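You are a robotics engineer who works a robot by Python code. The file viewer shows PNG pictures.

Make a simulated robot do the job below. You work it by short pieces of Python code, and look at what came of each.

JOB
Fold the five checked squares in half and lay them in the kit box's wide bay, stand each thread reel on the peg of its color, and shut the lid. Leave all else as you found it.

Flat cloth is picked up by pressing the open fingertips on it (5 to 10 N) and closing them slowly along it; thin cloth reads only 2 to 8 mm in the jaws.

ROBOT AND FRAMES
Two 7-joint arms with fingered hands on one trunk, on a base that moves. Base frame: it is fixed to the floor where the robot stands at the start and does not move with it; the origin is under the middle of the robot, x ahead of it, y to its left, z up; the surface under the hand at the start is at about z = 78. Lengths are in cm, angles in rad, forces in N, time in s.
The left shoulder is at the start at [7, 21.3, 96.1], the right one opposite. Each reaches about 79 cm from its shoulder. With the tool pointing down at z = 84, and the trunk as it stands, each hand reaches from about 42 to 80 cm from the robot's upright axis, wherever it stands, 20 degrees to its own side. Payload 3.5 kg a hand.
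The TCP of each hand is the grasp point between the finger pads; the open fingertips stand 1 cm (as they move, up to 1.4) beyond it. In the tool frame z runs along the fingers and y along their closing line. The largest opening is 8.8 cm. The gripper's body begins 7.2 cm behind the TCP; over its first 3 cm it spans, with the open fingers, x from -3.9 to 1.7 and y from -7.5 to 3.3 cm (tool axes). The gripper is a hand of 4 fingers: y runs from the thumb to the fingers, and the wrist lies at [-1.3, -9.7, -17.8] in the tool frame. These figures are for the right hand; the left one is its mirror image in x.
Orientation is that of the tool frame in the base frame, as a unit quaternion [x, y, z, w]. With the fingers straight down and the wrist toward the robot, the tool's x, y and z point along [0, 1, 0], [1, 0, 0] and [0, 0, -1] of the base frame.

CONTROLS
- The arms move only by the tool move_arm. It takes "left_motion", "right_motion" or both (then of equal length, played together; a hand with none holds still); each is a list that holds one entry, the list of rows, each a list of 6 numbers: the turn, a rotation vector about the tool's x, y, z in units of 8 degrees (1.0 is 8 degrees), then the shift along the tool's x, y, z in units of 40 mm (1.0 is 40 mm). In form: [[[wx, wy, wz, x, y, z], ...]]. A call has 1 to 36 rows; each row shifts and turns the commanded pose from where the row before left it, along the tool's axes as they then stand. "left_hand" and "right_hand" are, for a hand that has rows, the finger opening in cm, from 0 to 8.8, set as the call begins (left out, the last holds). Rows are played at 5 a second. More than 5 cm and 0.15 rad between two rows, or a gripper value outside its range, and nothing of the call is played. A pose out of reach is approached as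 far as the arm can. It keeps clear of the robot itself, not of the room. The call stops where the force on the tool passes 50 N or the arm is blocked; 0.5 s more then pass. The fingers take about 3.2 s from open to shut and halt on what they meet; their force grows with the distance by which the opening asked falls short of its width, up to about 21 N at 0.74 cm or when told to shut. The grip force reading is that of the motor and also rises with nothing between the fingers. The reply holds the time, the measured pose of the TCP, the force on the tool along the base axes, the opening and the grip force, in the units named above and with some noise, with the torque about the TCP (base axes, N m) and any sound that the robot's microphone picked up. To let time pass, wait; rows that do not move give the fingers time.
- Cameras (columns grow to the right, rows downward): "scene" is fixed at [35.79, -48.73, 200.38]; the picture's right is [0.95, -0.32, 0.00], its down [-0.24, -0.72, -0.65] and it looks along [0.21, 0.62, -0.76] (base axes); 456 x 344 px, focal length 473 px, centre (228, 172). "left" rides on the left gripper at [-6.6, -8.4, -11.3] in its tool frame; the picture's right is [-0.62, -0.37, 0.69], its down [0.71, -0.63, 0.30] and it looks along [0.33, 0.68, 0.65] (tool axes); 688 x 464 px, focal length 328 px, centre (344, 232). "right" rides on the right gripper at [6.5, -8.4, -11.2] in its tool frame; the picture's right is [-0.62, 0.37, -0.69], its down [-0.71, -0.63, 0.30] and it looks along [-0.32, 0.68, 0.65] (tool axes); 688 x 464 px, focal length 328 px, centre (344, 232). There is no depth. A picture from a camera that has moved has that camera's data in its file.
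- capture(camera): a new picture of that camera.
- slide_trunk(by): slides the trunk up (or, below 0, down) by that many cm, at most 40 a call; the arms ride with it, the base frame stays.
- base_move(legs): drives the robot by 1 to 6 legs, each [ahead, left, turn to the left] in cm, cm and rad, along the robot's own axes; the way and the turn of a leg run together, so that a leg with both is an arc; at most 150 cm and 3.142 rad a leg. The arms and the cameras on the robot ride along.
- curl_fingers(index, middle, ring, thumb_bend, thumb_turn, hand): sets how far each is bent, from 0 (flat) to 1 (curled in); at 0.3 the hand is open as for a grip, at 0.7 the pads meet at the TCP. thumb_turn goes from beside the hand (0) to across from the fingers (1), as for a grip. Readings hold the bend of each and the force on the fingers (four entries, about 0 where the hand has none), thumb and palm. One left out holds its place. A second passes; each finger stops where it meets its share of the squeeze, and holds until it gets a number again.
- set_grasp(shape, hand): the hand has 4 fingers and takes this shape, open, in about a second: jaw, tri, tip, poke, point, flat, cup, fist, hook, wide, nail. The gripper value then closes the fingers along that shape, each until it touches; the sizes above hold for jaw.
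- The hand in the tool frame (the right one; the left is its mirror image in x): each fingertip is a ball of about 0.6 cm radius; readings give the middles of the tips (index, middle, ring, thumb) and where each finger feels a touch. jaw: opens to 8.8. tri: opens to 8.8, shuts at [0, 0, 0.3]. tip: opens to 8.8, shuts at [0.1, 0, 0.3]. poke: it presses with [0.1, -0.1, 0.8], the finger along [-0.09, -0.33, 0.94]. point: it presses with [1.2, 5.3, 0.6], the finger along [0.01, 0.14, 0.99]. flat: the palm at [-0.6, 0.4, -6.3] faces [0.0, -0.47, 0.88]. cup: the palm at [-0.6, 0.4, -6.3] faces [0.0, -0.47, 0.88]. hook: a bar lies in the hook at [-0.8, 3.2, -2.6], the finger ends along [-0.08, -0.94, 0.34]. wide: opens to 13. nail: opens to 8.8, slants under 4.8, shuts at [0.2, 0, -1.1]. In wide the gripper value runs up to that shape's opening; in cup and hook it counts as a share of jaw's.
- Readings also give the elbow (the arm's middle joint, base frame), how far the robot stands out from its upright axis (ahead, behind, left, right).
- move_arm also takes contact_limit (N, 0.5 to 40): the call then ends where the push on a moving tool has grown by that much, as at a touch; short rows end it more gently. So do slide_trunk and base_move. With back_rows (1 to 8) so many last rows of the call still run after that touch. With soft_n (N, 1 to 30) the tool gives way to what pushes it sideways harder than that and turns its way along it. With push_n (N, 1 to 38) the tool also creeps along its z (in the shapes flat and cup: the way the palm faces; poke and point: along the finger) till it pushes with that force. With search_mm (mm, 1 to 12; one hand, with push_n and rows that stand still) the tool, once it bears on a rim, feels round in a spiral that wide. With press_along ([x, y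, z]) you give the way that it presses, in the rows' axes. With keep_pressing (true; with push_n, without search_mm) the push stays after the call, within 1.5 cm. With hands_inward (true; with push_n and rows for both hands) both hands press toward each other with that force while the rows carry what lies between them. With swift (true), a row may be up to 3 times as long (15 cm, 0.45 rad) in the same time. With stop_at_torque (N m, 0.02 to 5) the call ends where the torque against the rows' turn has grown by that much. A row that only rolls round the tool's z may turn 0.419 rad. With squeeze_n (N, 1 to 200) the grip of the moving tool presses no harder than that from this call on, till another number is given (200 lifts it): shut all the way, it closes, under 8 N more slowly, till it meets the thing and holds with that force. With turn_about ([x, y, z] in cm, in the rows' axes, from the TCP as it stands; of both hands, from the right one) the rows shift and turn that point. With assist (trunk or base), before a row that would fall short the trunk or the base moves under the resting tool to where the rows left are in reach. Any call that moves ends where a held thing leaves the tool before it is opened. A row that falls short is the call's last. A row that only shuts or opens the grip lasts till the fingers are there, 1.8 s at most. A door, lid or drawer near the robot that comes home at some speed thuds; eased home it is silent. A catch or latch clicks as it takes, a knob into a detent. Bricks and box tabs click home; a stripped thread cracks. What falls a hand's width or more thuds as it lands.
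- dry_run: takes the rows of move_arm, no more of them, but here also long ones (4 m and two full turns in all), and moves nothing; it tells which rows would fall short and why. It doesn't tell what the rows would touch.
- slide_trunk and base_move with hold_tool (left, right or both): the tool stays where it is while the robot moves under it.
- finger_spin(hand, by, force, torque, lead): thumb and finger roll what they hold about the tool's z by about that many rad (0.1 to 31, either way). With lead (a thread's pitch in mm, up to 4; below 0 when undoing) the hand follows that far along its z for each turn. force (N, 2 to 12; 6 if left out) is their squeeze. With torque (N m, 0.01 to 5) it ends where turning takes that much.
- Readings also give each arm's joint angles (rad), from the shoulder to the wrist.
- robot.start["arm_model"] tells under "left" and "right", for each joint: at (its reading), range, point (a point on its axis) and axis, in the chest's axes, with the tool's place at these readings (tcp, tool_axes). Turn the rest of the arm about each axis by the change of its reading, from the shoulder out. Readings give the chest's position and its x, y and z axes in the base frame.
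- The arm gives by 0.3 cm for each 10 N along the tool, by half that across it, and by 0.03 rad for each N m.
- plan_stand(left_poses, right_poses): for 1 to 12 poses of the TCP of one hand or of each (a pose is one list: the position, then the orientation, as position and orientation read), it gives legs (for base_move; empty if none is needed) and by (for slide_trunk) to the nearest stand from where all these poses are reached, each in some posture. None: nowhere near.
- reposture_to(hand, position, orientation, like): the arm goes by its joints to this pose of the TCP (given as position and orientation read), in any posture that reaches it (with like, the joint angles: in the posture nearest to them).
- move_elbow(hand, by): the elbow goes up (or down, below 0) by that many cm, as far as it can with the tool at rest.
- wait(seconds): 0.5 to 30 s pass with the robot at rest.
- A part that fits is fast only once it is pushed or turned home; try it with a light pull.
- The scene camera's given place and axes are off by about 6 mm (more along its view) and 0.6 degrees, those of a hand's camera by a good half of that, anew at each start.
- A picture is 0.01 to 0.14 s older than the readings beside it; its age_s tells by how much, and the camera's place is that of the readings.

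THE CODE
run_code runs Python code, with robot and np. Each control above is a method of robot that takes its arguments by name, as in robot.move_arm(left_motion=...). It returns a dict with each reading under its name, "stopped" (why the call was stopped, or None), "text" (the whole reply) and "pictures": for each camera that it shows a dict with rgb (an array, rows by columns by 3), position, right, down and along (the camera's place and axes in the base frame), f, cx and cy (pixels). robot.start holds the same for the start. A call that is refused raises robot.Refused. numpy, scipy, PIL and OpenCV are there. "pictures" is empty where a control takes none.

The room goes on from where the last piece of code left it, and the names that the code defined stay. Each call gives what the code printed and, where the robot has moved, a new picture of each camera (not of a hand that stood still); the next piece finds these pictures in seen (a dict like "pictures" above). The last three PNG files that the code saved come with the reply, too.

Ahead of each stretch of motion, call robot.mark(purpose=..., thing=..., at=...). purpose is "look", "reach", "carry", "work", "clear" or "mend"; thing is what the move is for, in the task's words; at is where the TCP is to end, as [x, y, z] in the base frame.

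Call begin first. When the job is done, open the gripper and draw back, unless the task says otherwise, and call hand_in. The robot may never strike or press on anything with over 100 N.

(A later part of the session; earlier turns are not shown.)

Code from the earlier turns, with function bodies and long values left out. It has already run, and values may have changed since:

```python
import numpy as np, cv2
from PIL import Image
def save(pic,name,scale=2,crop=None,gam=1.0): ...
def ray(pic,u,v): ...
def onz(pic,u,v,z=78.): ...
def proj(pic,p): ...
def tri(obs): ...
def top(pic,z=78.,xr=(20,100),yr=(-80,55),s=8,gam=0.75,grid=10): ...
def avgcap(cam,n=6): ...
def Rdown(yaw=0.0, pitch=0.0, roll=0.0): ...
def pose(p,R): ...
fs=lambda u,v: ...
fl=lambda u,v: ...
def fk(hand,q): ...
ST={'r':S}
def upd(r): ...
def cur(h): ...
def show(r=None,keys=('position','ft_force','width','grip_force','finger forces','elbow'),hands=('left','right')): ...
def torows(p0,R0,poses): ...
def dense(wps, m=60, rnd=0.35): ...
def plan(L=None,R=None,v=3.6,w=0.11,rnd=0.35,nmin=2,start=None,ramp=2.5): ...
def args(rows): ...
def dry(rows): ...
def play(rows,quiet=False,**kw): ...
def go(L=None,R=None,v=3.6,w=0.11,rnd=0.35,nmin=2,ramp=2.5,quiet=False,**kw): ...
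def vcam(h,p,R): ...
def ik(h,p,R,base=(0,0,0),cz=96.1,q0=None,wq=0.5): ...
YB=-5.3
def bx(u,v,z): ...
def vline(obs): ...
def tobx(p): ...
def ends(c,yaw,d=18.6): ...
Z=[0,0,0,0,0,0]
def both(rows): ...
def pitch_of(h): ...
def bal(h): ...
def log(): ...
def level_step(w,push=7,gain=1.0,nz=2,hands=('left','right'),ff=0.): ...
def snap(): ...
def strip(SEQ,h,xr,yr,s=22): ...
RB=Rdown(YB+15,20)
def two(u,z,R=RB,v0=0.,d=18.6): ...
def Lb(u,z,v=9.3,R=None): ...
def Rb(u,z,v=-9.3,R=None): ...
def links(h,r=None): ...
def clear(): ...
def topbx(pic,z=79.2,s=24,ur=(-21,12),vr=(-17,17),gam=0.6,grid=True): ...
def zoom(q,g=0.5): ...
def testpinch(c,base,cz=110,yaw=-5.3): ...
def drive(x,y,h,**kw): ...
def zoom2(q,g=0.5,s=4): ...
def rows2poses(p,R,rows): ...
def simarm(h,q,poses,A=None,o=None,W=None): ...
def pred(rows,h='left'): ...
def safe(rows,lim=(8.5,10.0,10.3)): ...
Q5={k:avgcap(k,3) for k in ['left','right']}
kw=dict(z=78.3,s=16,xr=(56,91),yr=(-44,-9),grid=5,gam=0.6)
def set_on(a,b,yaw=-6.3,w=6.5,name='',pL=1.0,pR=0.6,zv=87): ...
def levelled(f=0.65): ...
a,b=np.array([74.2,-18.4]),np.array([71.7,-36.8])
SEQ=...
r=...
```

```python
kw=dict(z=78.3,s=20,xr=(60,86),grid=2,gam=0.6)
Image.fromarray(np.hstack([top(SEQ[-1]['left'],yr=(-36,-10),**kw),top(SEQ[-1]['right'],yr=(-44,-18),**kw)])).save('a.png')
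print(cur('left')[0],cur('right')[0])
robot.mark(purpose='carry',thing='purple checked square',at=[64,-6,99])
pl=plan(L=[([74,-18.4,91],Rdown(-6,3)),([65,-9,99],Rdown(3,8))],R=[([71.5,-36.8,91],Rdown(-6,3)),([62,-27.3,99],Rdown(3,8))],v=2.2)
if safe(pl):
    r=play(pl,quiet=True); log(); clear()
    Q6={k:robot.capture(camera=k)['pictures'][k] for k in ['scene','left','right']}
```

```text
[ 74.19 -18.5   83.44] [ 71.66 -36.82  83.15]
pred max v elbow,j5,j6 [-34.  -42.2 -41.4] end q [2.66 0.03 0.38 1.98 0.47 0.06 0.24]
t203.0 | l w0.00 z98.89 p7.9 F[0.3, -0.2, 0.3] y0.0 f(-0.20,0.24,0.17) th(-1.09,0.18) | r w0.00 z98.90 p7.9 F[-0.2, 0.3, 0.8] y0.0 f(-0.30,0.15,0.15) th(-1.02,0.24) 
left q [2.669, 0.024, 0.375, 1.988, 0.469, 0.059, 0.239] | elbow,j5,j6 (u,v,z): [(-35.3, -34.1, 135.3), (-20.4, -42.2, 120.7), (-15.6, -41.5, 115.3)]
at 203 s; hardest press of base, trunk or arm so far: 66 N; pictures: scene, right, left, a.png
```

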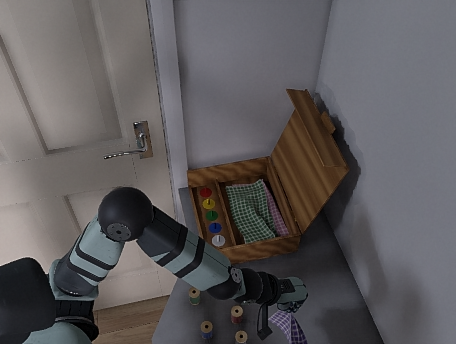

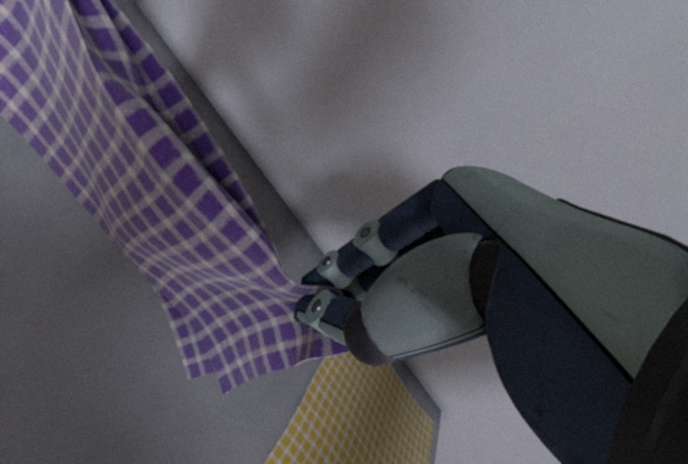

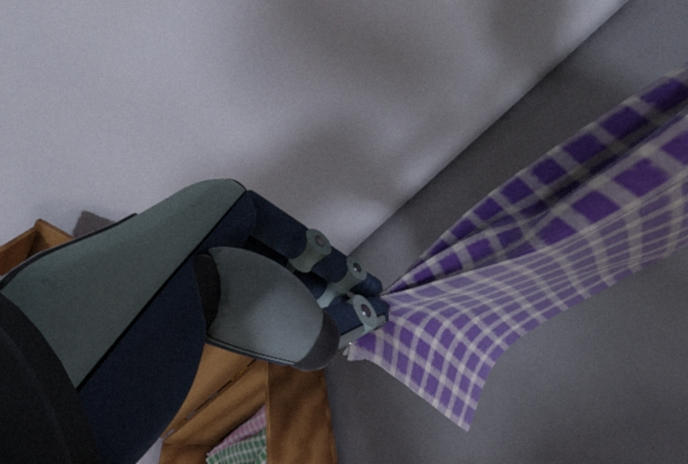

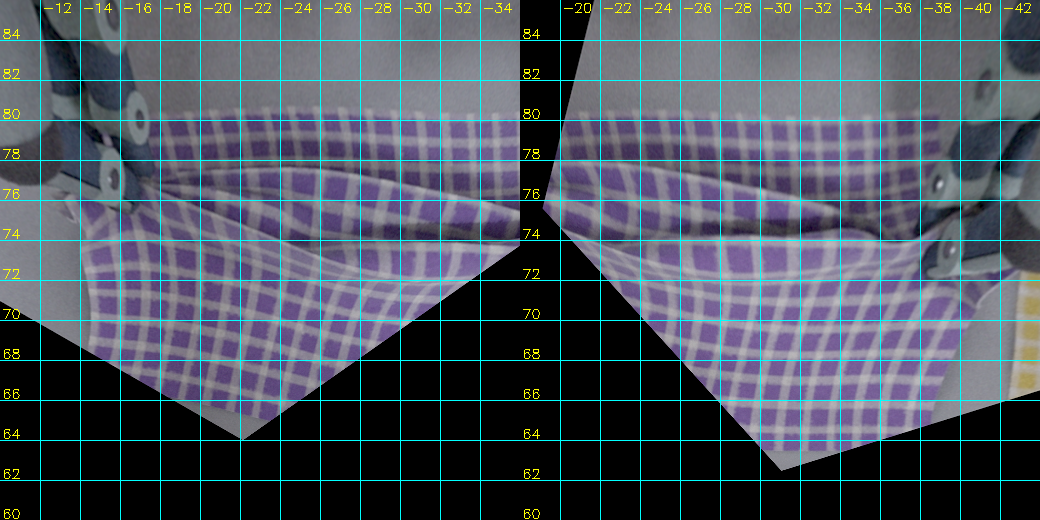

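```python
robot.mark(purpose='carry',thing='purple checked square',at=list(bx(6.8,9.1,90.5)))
r=drive(12,9.0,0.0)
R16=Rdown(YB+15,16)
def path_front(zl=0.,zr=1.0,ue=(-4.3,-4.5),ze=82.6,v=9.15):
    L=[Lb(5.2,99.5,v-1,RB),Lb(5.5,94+zl,v,RB),Lb(6.8,90.5+zl,v,RB)]
    R=[Rb(5.2,99.5,-v-1,RB),Rb(5.5,94+zr,-v,RB),Rb(6.9,90.5+zr,-v,RB)]
    L2=[Lb(3,89.7+zl,v,RB),Lb(-0.5,88+zl,v,RB),Lb(ue[0]+1.3,ze+2.9,v,R16),Lb(ue[0],ze,v,R16)]
    R2=[Rb(3,89.7+zr,-v,RB),Rb(-0.5,88+zr,-v,RB),Rb(ue[1]+1.5,ze+3.4,-v,R16),Rb(ue[1],ze,-v,R16)]
    return L,R,L2,R2
L,R_,L2,R2=path_front()
pred(plan(L=L,R=R_,v=3)); pred(plan(L=L+L2+[Lb(-6.5,85.5,9,R16),Lb(-5,92,7,R16)],R=R_+R2+R2[-2:],v=3))
clear()
```

```text
t 205.6 stopped: None | base [12.29, 8.85, -0.0] chest z 110.21 out [58.0, 26.0, 27.0, 34.0]
  left {'position': [67.2, 23.25, 98.86], 'ft_force': [0.0, -0.2, 0.4], 'width': 0.0, 'elbow': [35.0, 29.82, 135.31]}
  right {'position': [66.14, 4.76, 98.91], 'ft_force': [-0.3, 0.1, 0.5], 'width': 0.0, 'elbow': [42.11, -18.89, 127.8]}
  >> ['hardest press of base, trunk or arm so far: 66 N', 'stops so far: 1']
pred max v elbow,j5,j6 [4.9 5.7 6.4] end q [ 2.21  0.31  0.08  1.54  0.12  0.34 -0.19]
pred max v elbow,j5,j6 [8.2 7.4 6.7] end q [ 2.53  0.35 -0.01  2.06  0.14  0.5  -0.18]
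left q [2.669, 0.024, 0.375, 1.988, 0.469, 0.059, 0.239] | elbow,j5,j6 (u,v,z): [(-36.5, -5.0, 135.3), (-20.9, -11.6, 120.7), (-16.3, -10.4, 115.3)]
at 206 s; hardest press of base, trunk or arm so far: 66 N; pictures: scene, right, left
```

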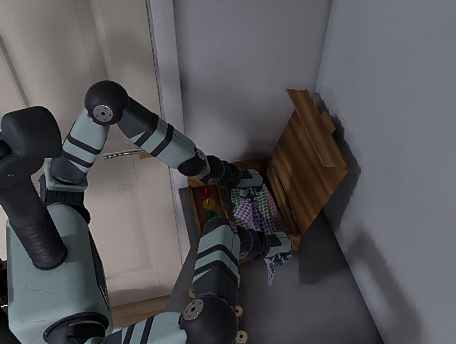

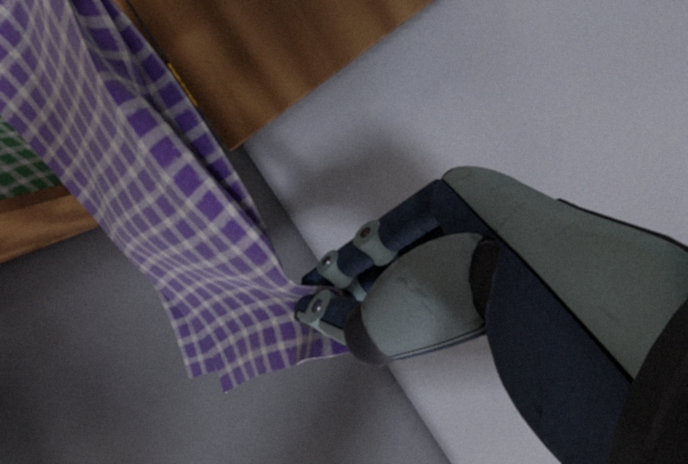

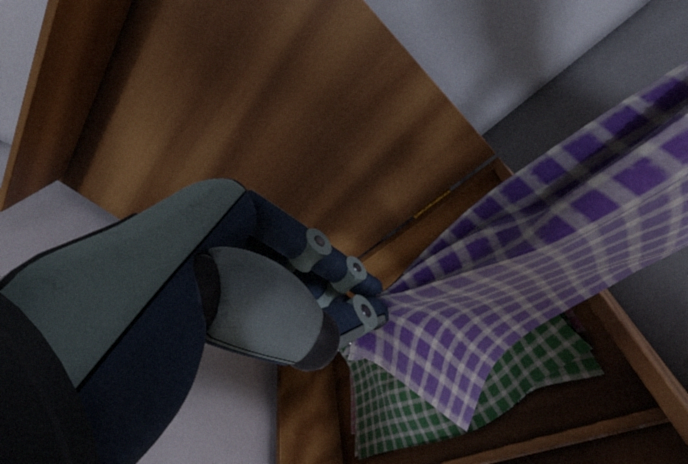

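```python
pl=plan(L=L,R=R_,v=2.6)
if safe(pl):
    r=play(pl,quiet=True); log(); clear()
    Q7={k:robot.capture(camera=k)['pictures'][k] for k in ['scene','left','right']}
    save(Q7['scene'],'s.png',8,crop=(200,140,330,270),gam=0.6)
```

```text
pred max v elbow,j5,j6 [4.9 5.7 6.4] end q [ 2.21  0.31  0.08  1.54  0.12  0.34 -0.19]
t208.6 | l w0.00 z90.49 p20.3 F[0.2, -0.3, 0.7] y0.0 f(-0.20,0.24,0.17) th(-1.09,0.18) | r w0.00 z91.57 p20.2 F[-0.6, 0.1, 1.7] y-6.6 f(-0.30,0.15,0.15) th(-1.10,0.16) 
left q [2.227, 0.304, 0.075, 1.559, 0.115, 0.354, -0.18] | elbow,j5,j6 (u,v,z): [(-29.0, 4.7, 125.1), (-12.8, 5.6, 109.7), (-8.5, 6.3, 104.0)]
at 209 s; hardest press of base, trunk or arm so far: 66 N; pictures: scene, right, left, s.png
```

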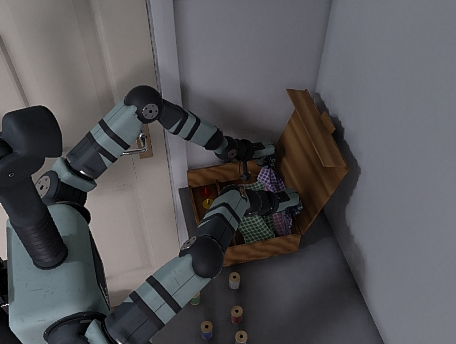

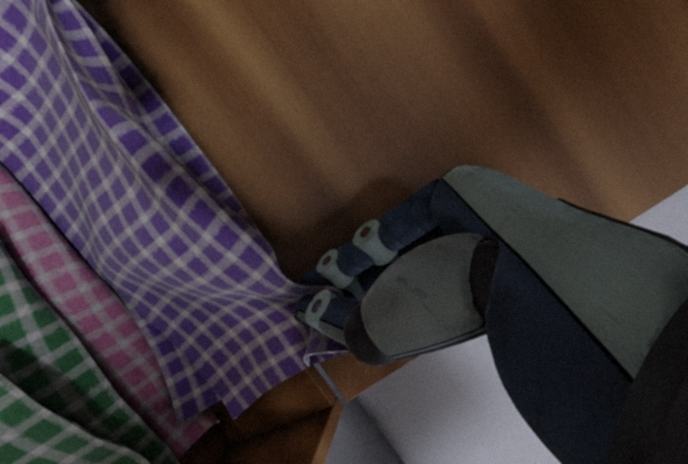

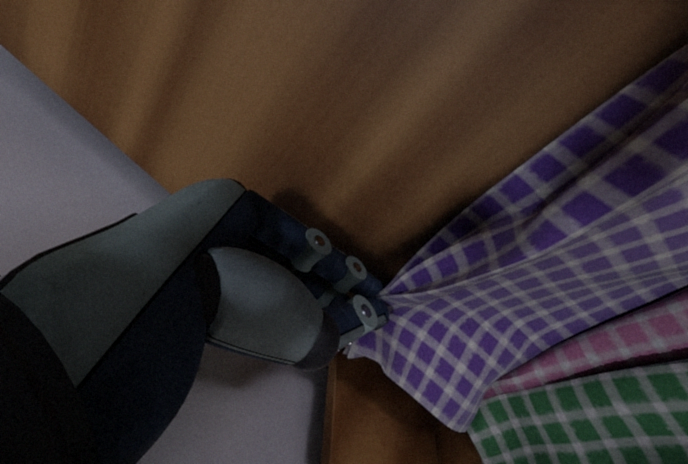

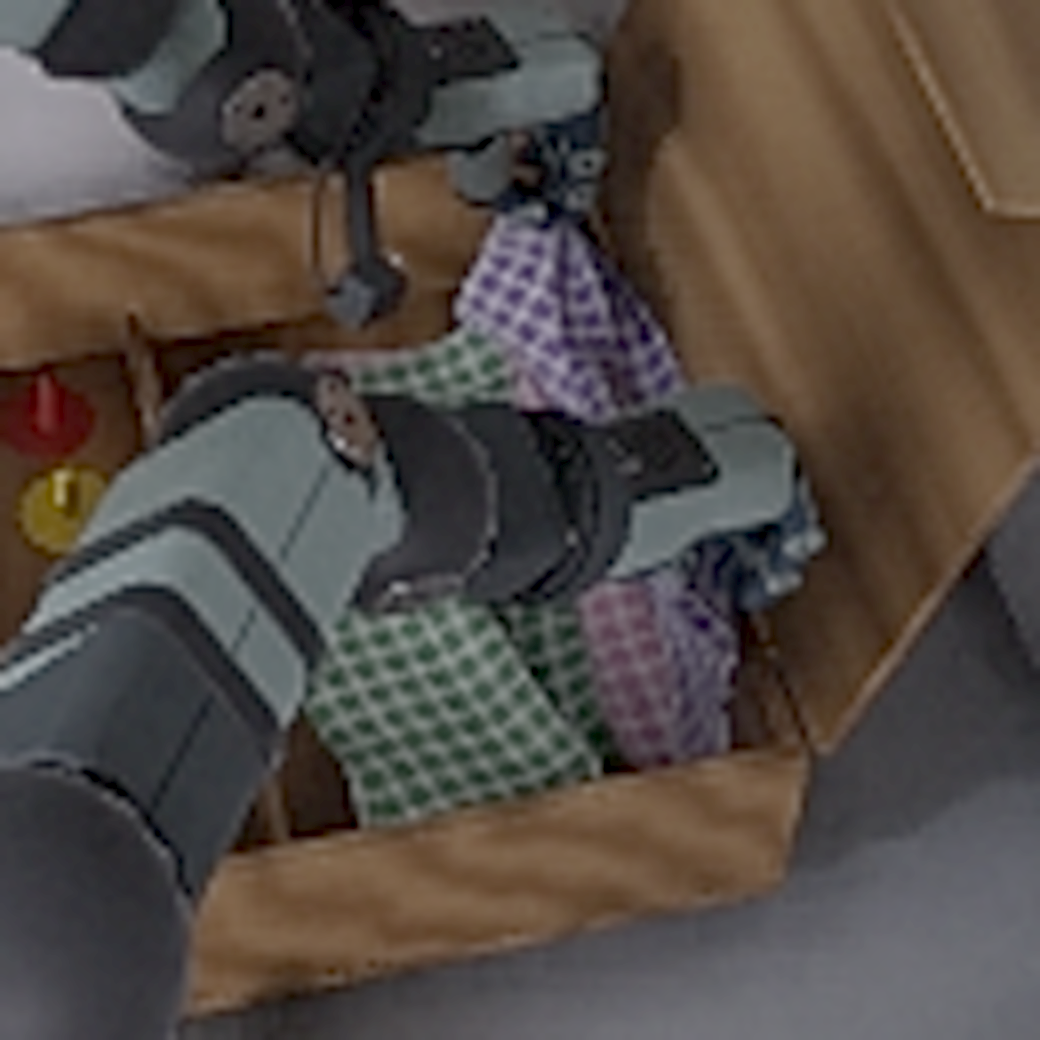

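```python
L,R_,L2,R2=path_front(zl=-0.3,zr=0.7,ue=(-3.6,-3.9),ze=82.8)
pl=plan(L=L2,R=R2,v=1.1)
if safe(pl):
    robot.mark(purpose='carry',thing='purple checked square',at=list(L2[-1][0]))
    r=play(pl,quiet=True); log(); clear()
    Q8={k:robot.capture(camera=k)['pictures'][k] for k in ['scene','left','right']}
    Image.fromarray(np.hstack([topbx(Q8[k],s=16,z=81.3) for k in ['scene','left','right']])).save('a.png')
```

```text
pred max v elbow,j5,j6 [7.6 7.2 6.7] end q [ 2.21  0.4  -0.02  1.89 -0.    0.63 -0.28]
t212.5 | l w0.00 z82.80 p15.6 F[0.4, -0.4, 0.7] y0.0 f(-0.20,0.24,0.17) th(-1.09,0.18) | r w0.00 z82.80 p16.0 F[-0.3, 0.6, 1.6] y-7.3 f(-0.30,0.15,0.15) th(-1.10,0.16) 
left q [2.222, 0.396, -0.026, 1.904, -0.002, 0.628, -0.272] | elbow,j5,j6 (u,v,z): [(-30.0, 7.5, 124.4), (-20.2, 7.2, 104.3), (-17.8, 6.6, 97.5)]
at 214 s; hardest press of base, trunk or arm so far: 66 N; pictures: scene, right, left, a.png
```

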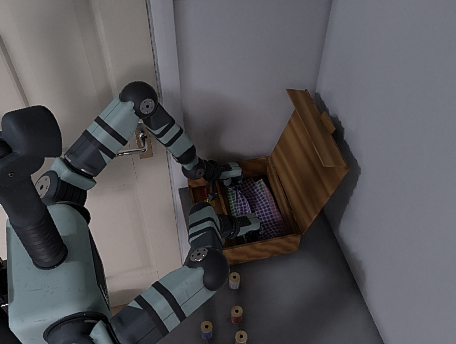

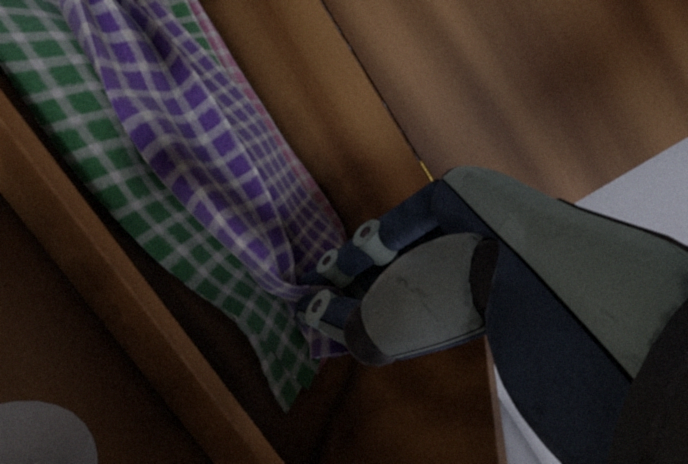

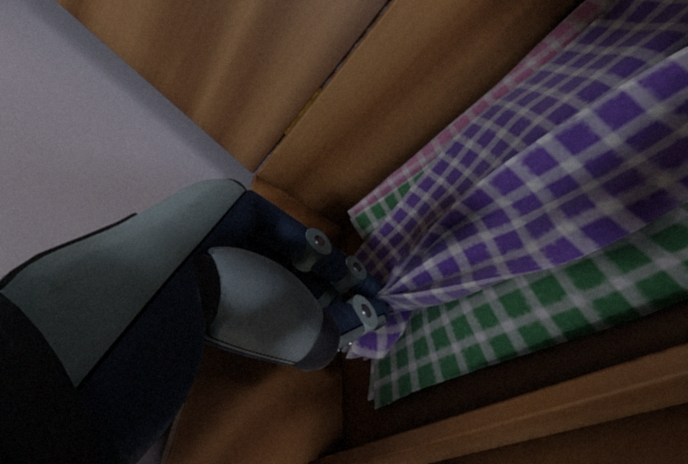

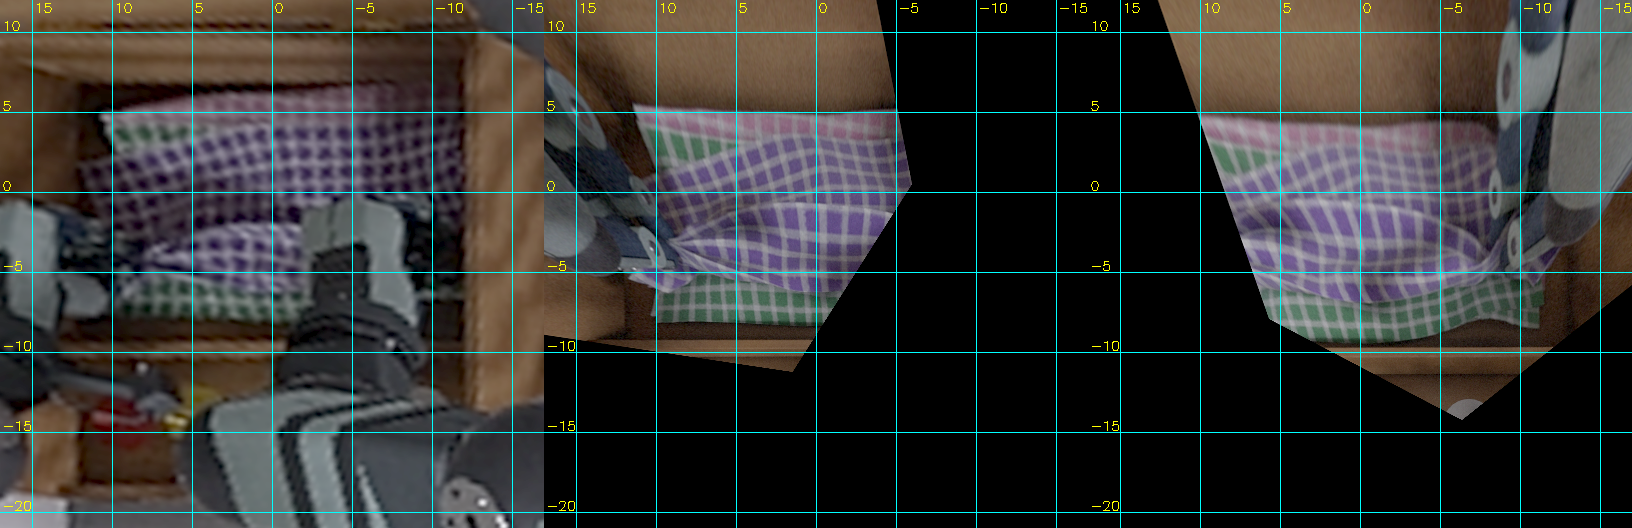

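```python
robot.mark(purpose='clear',thing='purple checked square',at=list(bx(-5,-3,99)))
pl=plan(L=[Lb(-4.6,83.2,9.1,R16)],R=[Rb(-4.9,83.2,-9.1,R16)],v=0.25,ramp=0,nmin=6)
r=play(pl,quiet=True,left_hand=2.8,right_hand=2.8); log()
pl=plan(L=[Lb(-7.2,84.2,8.8,R16),Lb(-6.5,90,7,R16),Lb(-5,99,-3,Rdown(YB,5))],R=[Rb(-7.2,84.2,-9.3,R16),Rb(-6.5,90,-11.5,R16),Rb(-4,99,-30,Rdown(YB,5))],v=2.4)
if safe(pl,lim=(9.0,10,10.3)):
    r=play(pl,quiet=True); log(); clear()
    Q9={k:avgcap(k,4) for k in ['scene','left','right']}
    Image.fromarray(np.hstack([topbx(Q9[k],s=20,ur=(-13,11),z=81.5) for k in ['scene','left']])).save('a.png')
    save(Q9['left'],'l.png',3,crop=(340,100,688,464),gam=0.55)
```

```text
t216.8 | l w2.88 z83.19 p16.2 F[0.3, -0.4, 0.7] y0.0 f(1.98,0.31,0.28) th(-2.03,0.29) | r w2.78 z83.13 p15.7 F[-1.0, 0.4, 1.5] y-1.6 f(1.96,0.45,0.24) th(-2.14,0.23) 
pred max v elbow,j5,j6 [8.  7.3 6.6] end q [ 2.71  0.2   0.13  1.99  0.14  0.01 -0.2 ]
t220.3 | l w2.88 z99.04 p4.9 F[0.2, -0.2, 0.4] y0.0 f(1.98,0.31,0.28) th(-2.03,0.29) | r w2.78 z99.05 p5.0 F[-0.6, 0.1, 0.7] y0.0 f(1.96,0.45,0.24) th(-2.14,0.23) 
left q [2.719, 0.208, 0.147, 1.998, 0.161, 0.002, -0.199] | elbow,j5,j6 (u,v,z): [(-38.4, 0.8, 135.4), (-21.2, -2.0, 121.4), (-16.4, -2.0, 116.1)]
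at 220 s; hardest press of base, trunk or arm so far: 66 N; pictures: scene, right, left, a.png, l.png
```

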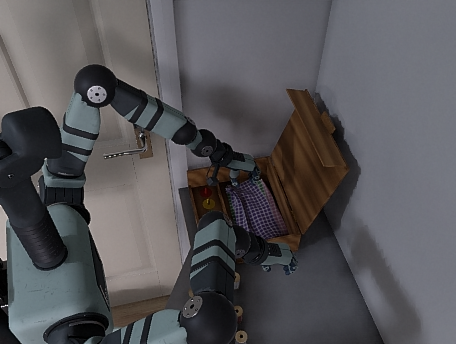

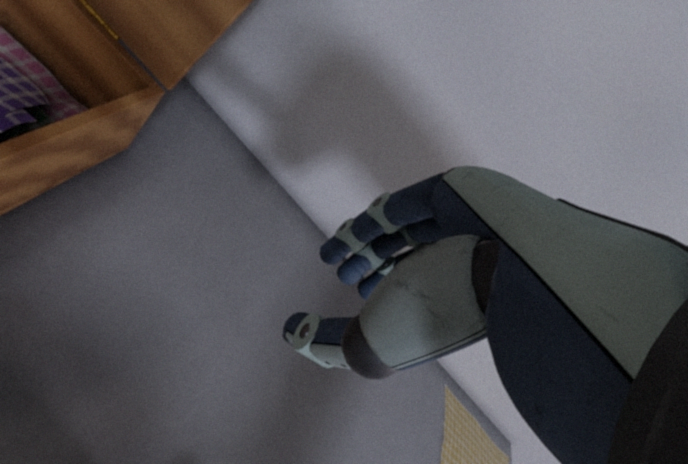

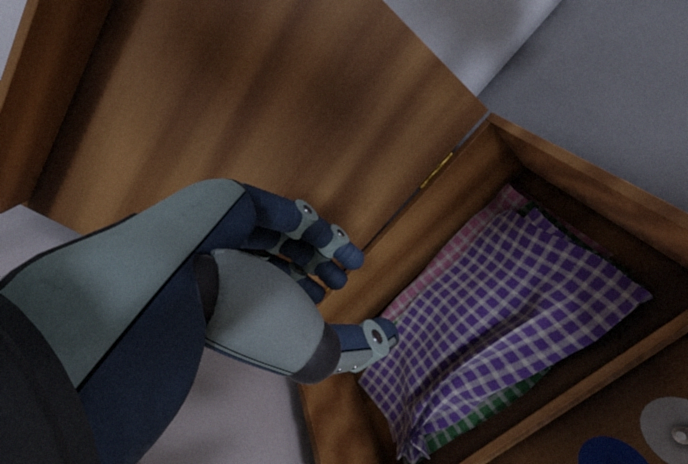

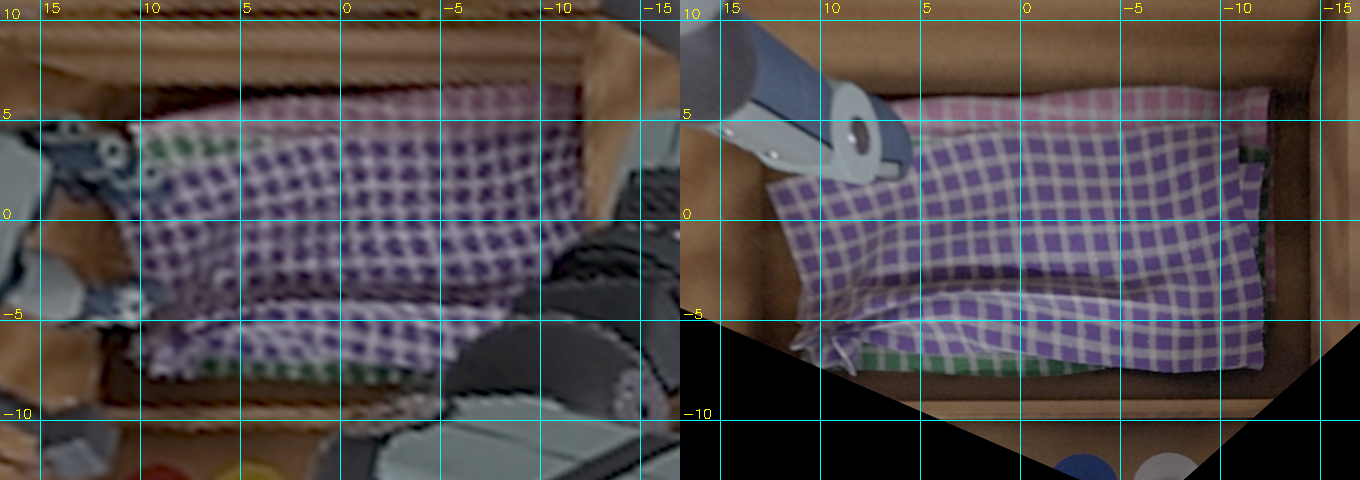

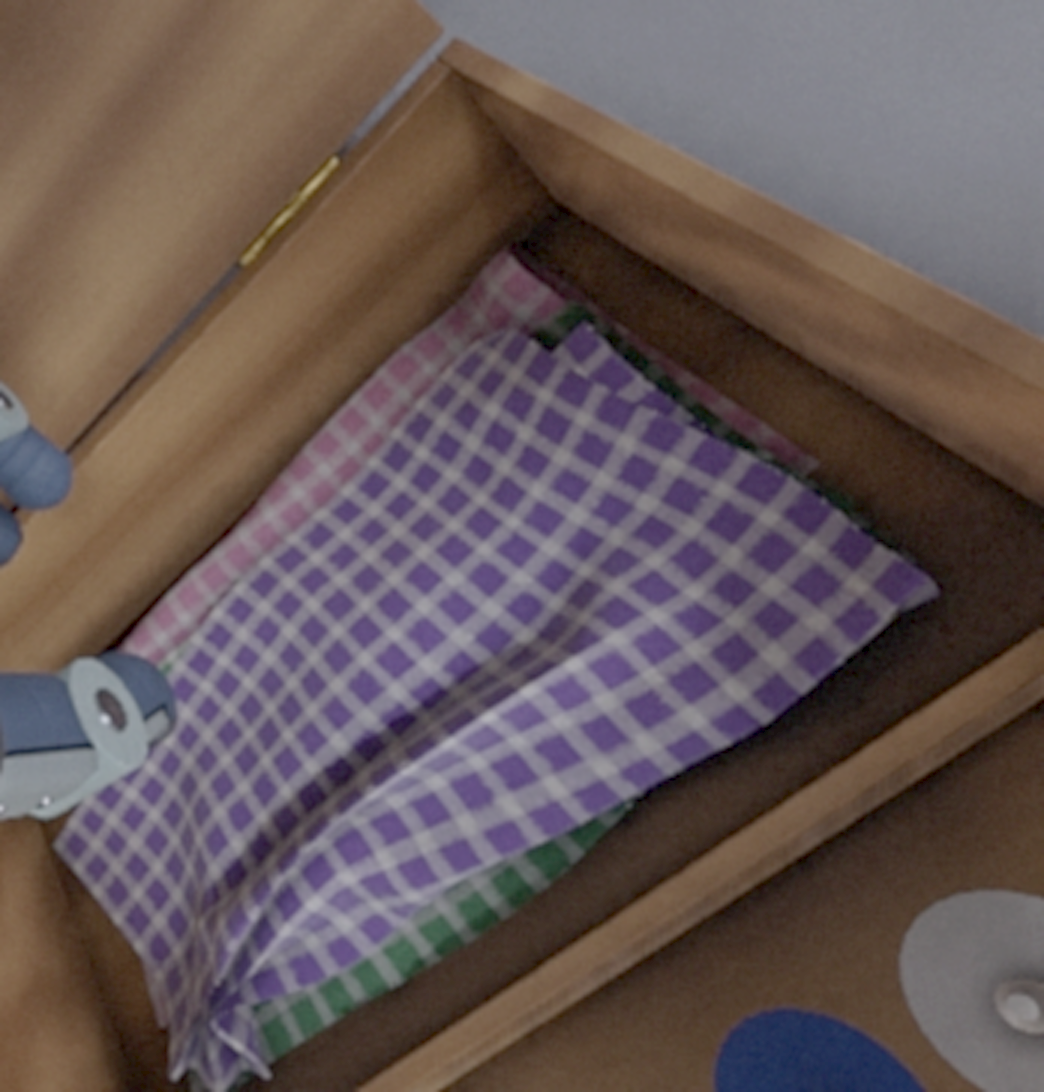

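```python
save(Q8['left'],'a.png',5,crop=(320,170,540,420),gam=0.45)
save(Q9['left'],'b.png',8,crop=(345,340,470,464),gam=0.45)
save(Q8['scene'],'c.png',12,crop=(215,160,290,225),gam=0.5)
```

```text
at 220 s; hardest press of base, trunk or arm so far: 66 N; pictures: a.png, b.png, c.png
```

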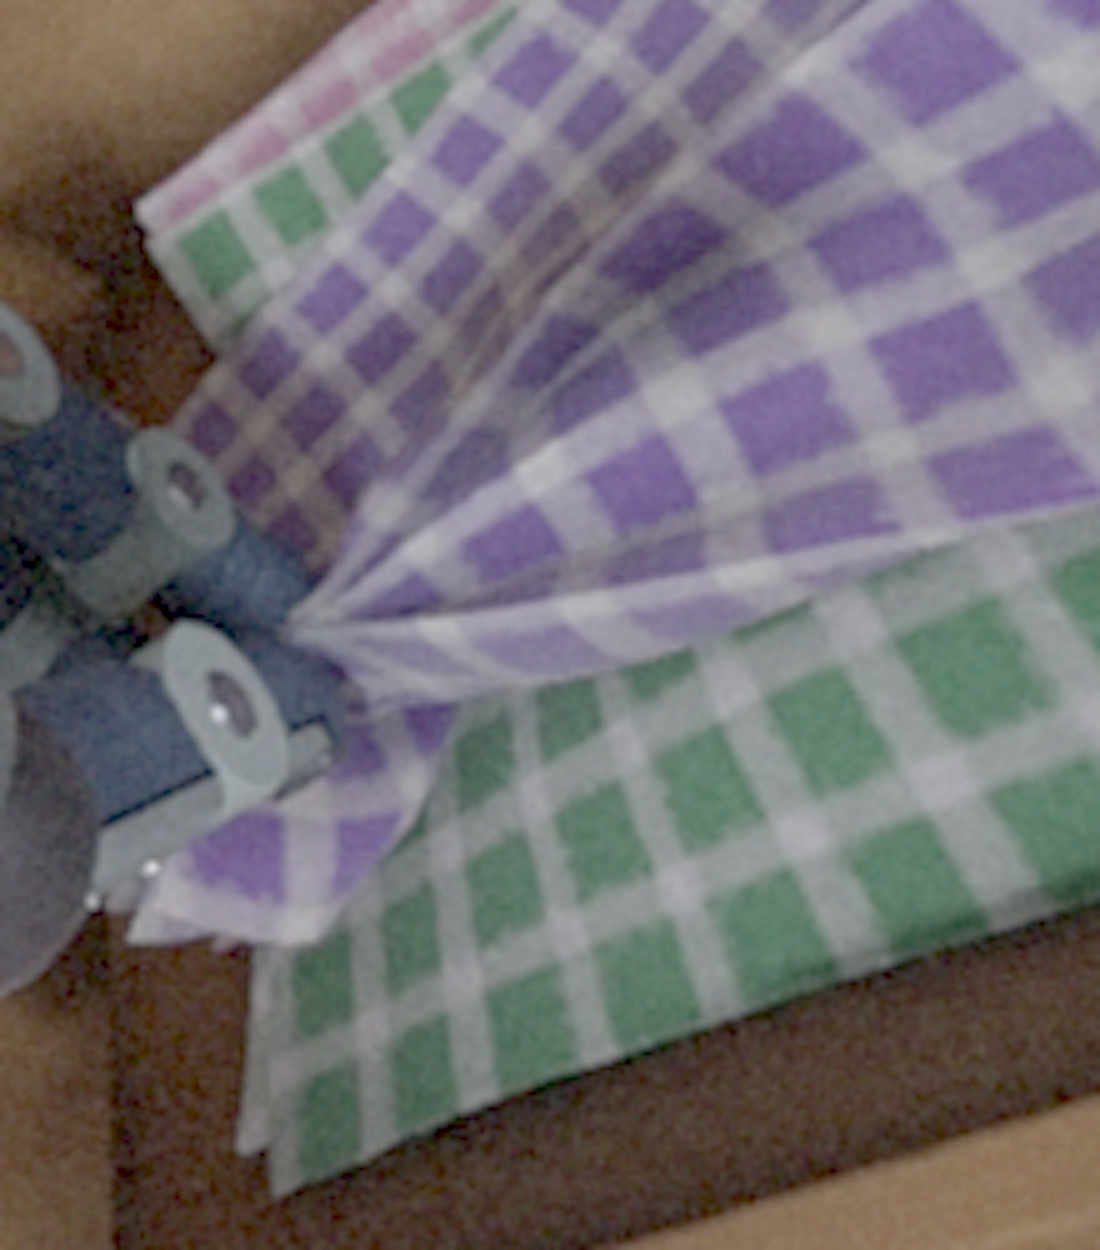

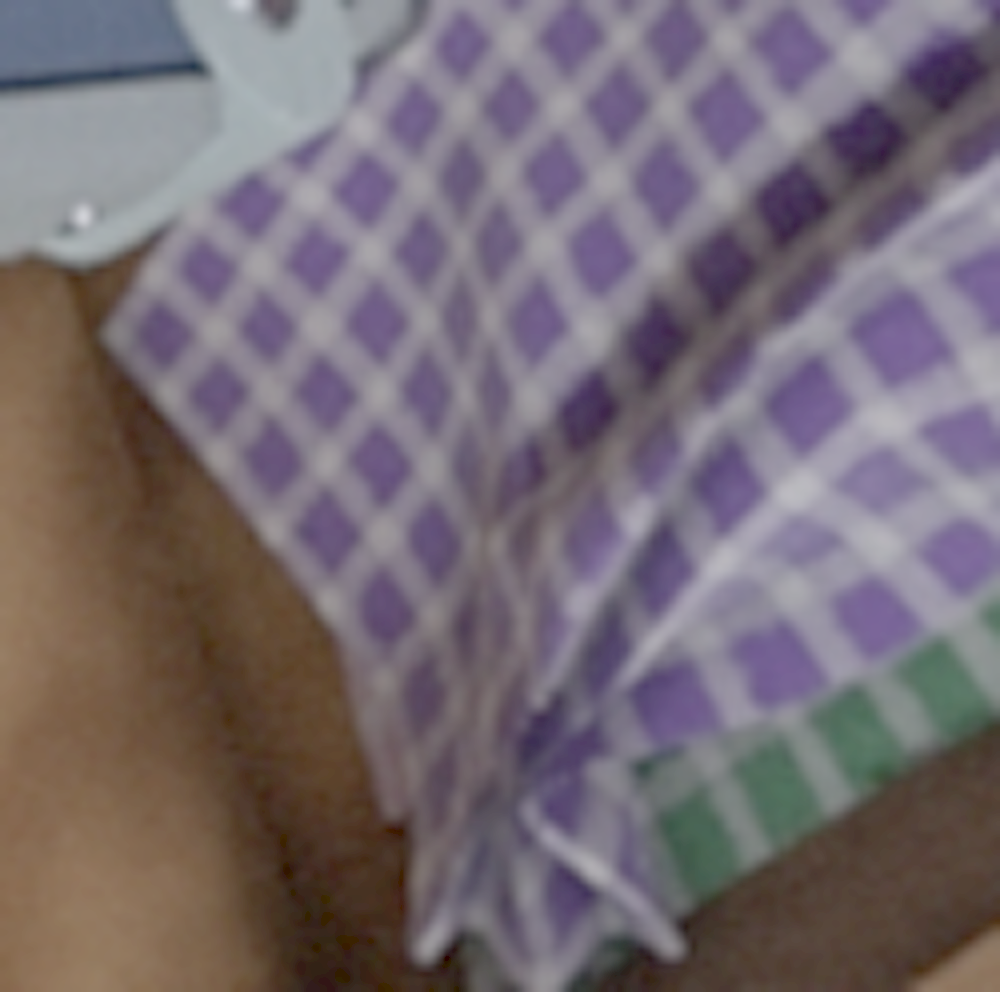

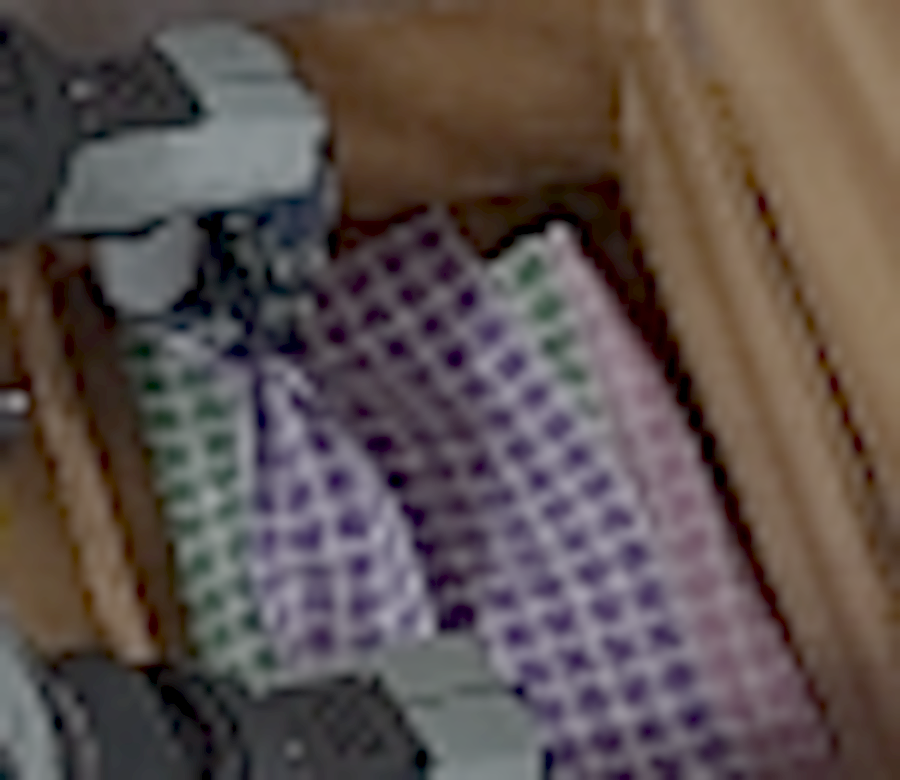

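```python
R5=Rdown(YB+12,5)
pl=plan(L=[Lb(-5.3,91,7,R5),Lb(-5.3,85,8.3,R5)],v=2.8)
if safe(pl):
    robot.mark(purpose='mend',thing='purple checked square (free its lower corner)',at=list(bx(-5.3,8.3,82)))
    r=play(pl,quiet=True,left_hand=3.2); log(); clear()
    Q10={k:avgcap(k,4) for k in ['scene','left']}
    save(Q10['left'],'l.png',4,crop=(300,160,620,464),gam=0.45)
    Image.fromarray(np.hstack([topbx(q,s=30,ur=(-11,8),vr=(0,15),z=82) for q in (Q9['scene'],Q9['left'],Q10['left'])])).save('a.png')
```

```text
pred max v elbow,j5,j6 [7.2 7.2 7.2] end q [ 2.34  0.4  -0.02  1.89  0.07  0.31 -0.29]
t222.6 | l w3.20 z84.98 p5.0 F[0.1, -0.5, 0.4] y0.0 f(2.17,0.31,0.41) th(-2.35,0.22) | r w2.78 z99.07 p5.0 F[-0.5, -0.2, 0.7] y0.0 f(1.96,0.45,0.24) th(-2.14,0.23) 
left q [2.349, 0.386, -0.031, 1.904, 0.063, 0.321, -0.284] | elbow,j5,j6 (u,v,z): [(-32.0, 7.0, 127.3), (-19.7, 7.0, 108.5), (-16.7, 7.0, 102.0)]
at 223 s; hardest press of base, trunk or arm so far: 66 N; pictures: scene, left, l.png, a.png
```

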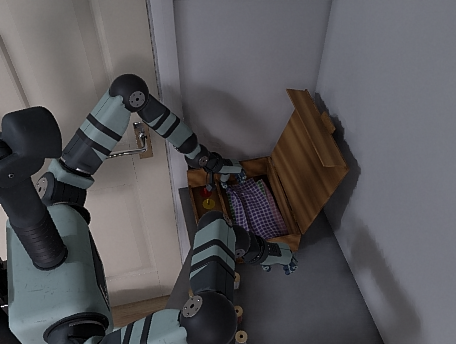

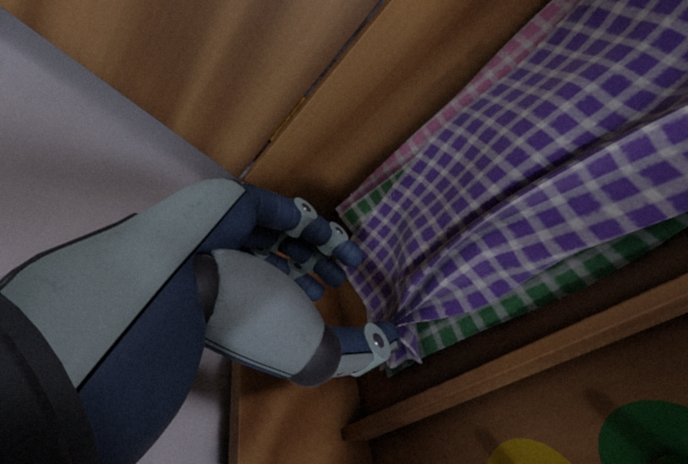

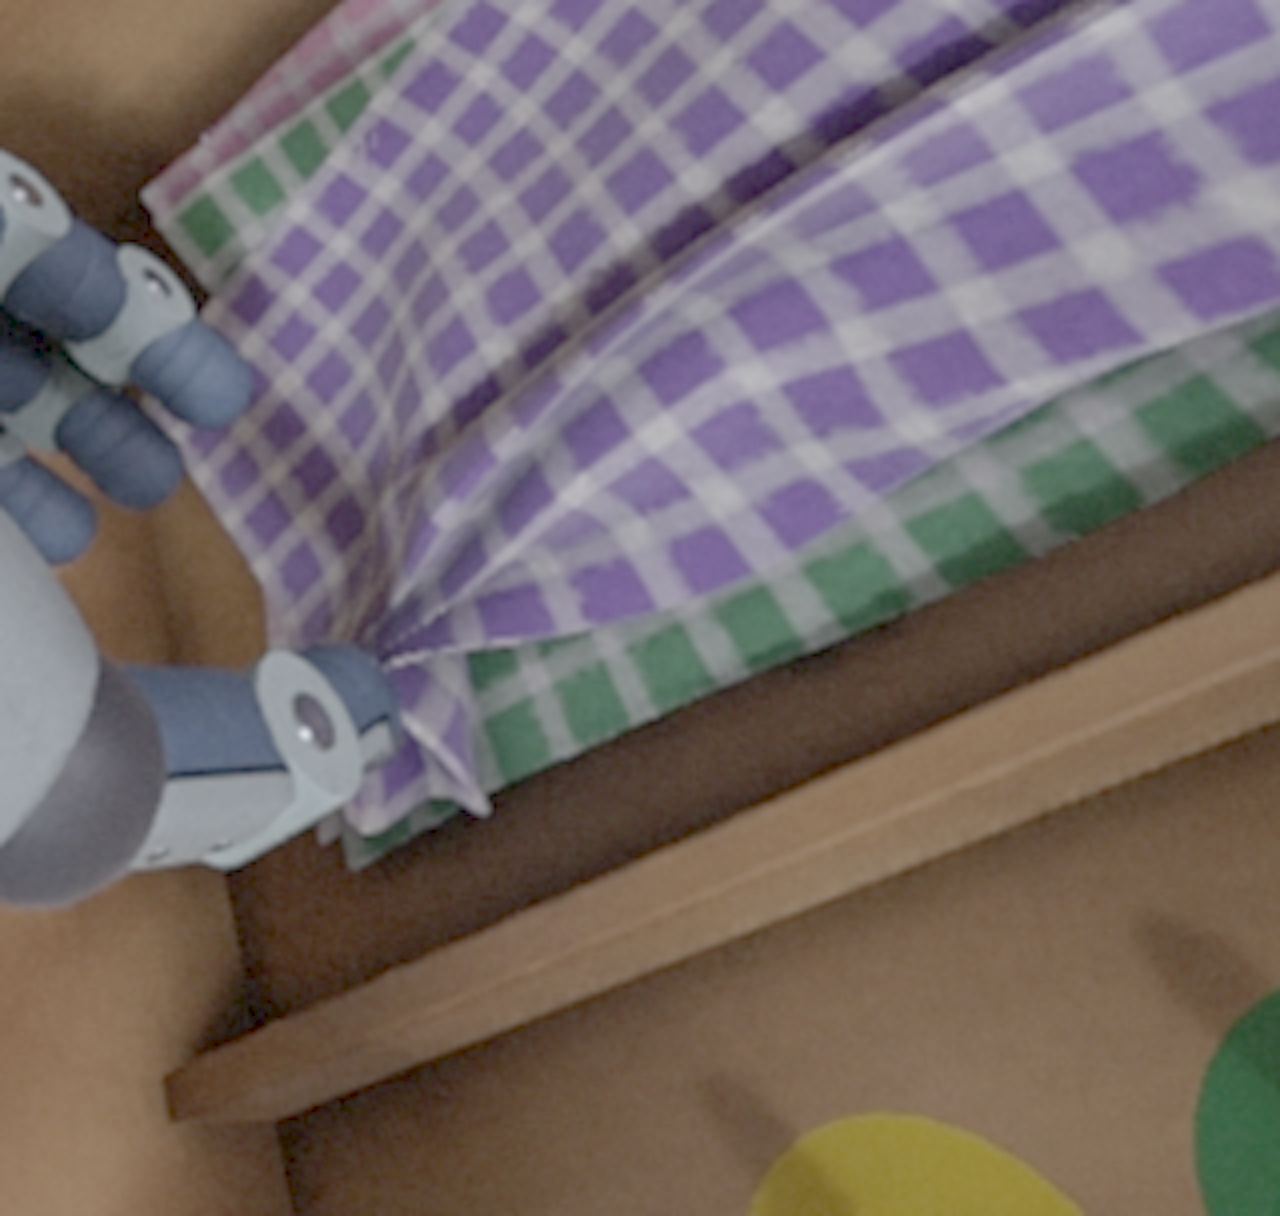

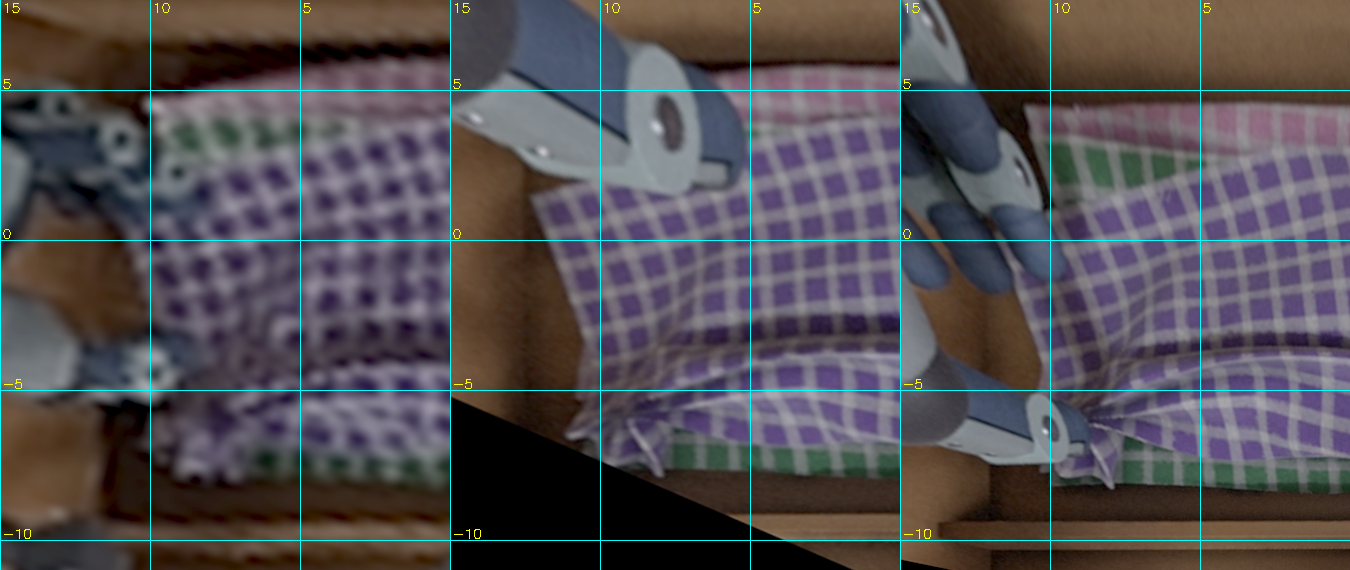

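```python
r=go(L=[Lb(-5.3,81.35,8.3,R5)],v=0.6,quiet=True,contact_limit=2.5); log()
SEQ=[];snap()
r=upd(robot.move_arm(left_motion=[[Z]*8],left_hand=0)); log(); snap()
if not r['stopped']:
    pl=plan(L=[Lb(-5.5,85,8.5,R5),Lb(-6,89,8.5,R5)],v=1.0)
    if safe(pl,lim=(9,10,10.3)):
        r=play(pl,quiet=True); log(); clear()
Q11={k:robot.capture(camera=k)['pictures'][k] for k in ['scene','left']}
save(Q11['left'],'l.png',3,crop=(300,100,688,464),gam=0.45)
save(Q11['scene'],'c.png',10,crop=(205,150,305,250),gam=0.5)
```

```text
t224.9 | l w3.20 z81.31 p4.8 F[0.1, -0.3, 0.6] y0.0 f(2.17,0.31,0.41) th(-2.35,0.22) | r w2.78 z99.06 p5.0 F[-0.7, -0.1, 0.5] y0.0 f(1.96,0.45,0.24) th(-2.14,0.23) 
t228.7 | l w0.00 z81.33 p4.8 F[0.3, -0.2, 0.7] y0.0 f(0.24,0.45,0.50) th(-0.84,0.45) | r w2.78 z99.06 p5.0 F[-0.5, -0.2, 0.6] y0.0 f(1.96,0.45,0.24) th(-2.14,0.23) 
pred max v elbow,j5,j6 [7.4 7.4 7.4] end q [ 2.48  0.38 -0.06  1.95  0.08  0.24 -0.28]
t231.0 | l w0.00 z88.99 p4.8 F[0.1, -0.3, 0.2] y0.0 f(0.24,0.45,0.50) th(-0.84,0.45) | r w2.78 z99.06 p5.0 F[-0.6, -0.1, 0.6] y0.0 f(1.96,0.45,0.24) th(-2.14,0.23) 
left q [2.487, 0.382, -0.065, 1.957, 0.082, 0.241, -0.276] | elbow,j5,j6 (u,v,z): [(-34.5, 6.7, 130.1), (-20.9, 7.2, 112.3), (-17.5, 7.4, 106.0)]
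at 231 s; hardest press of base, trunk or arm so far: 66 N; pictures: scene, left, l.png, c.png
```

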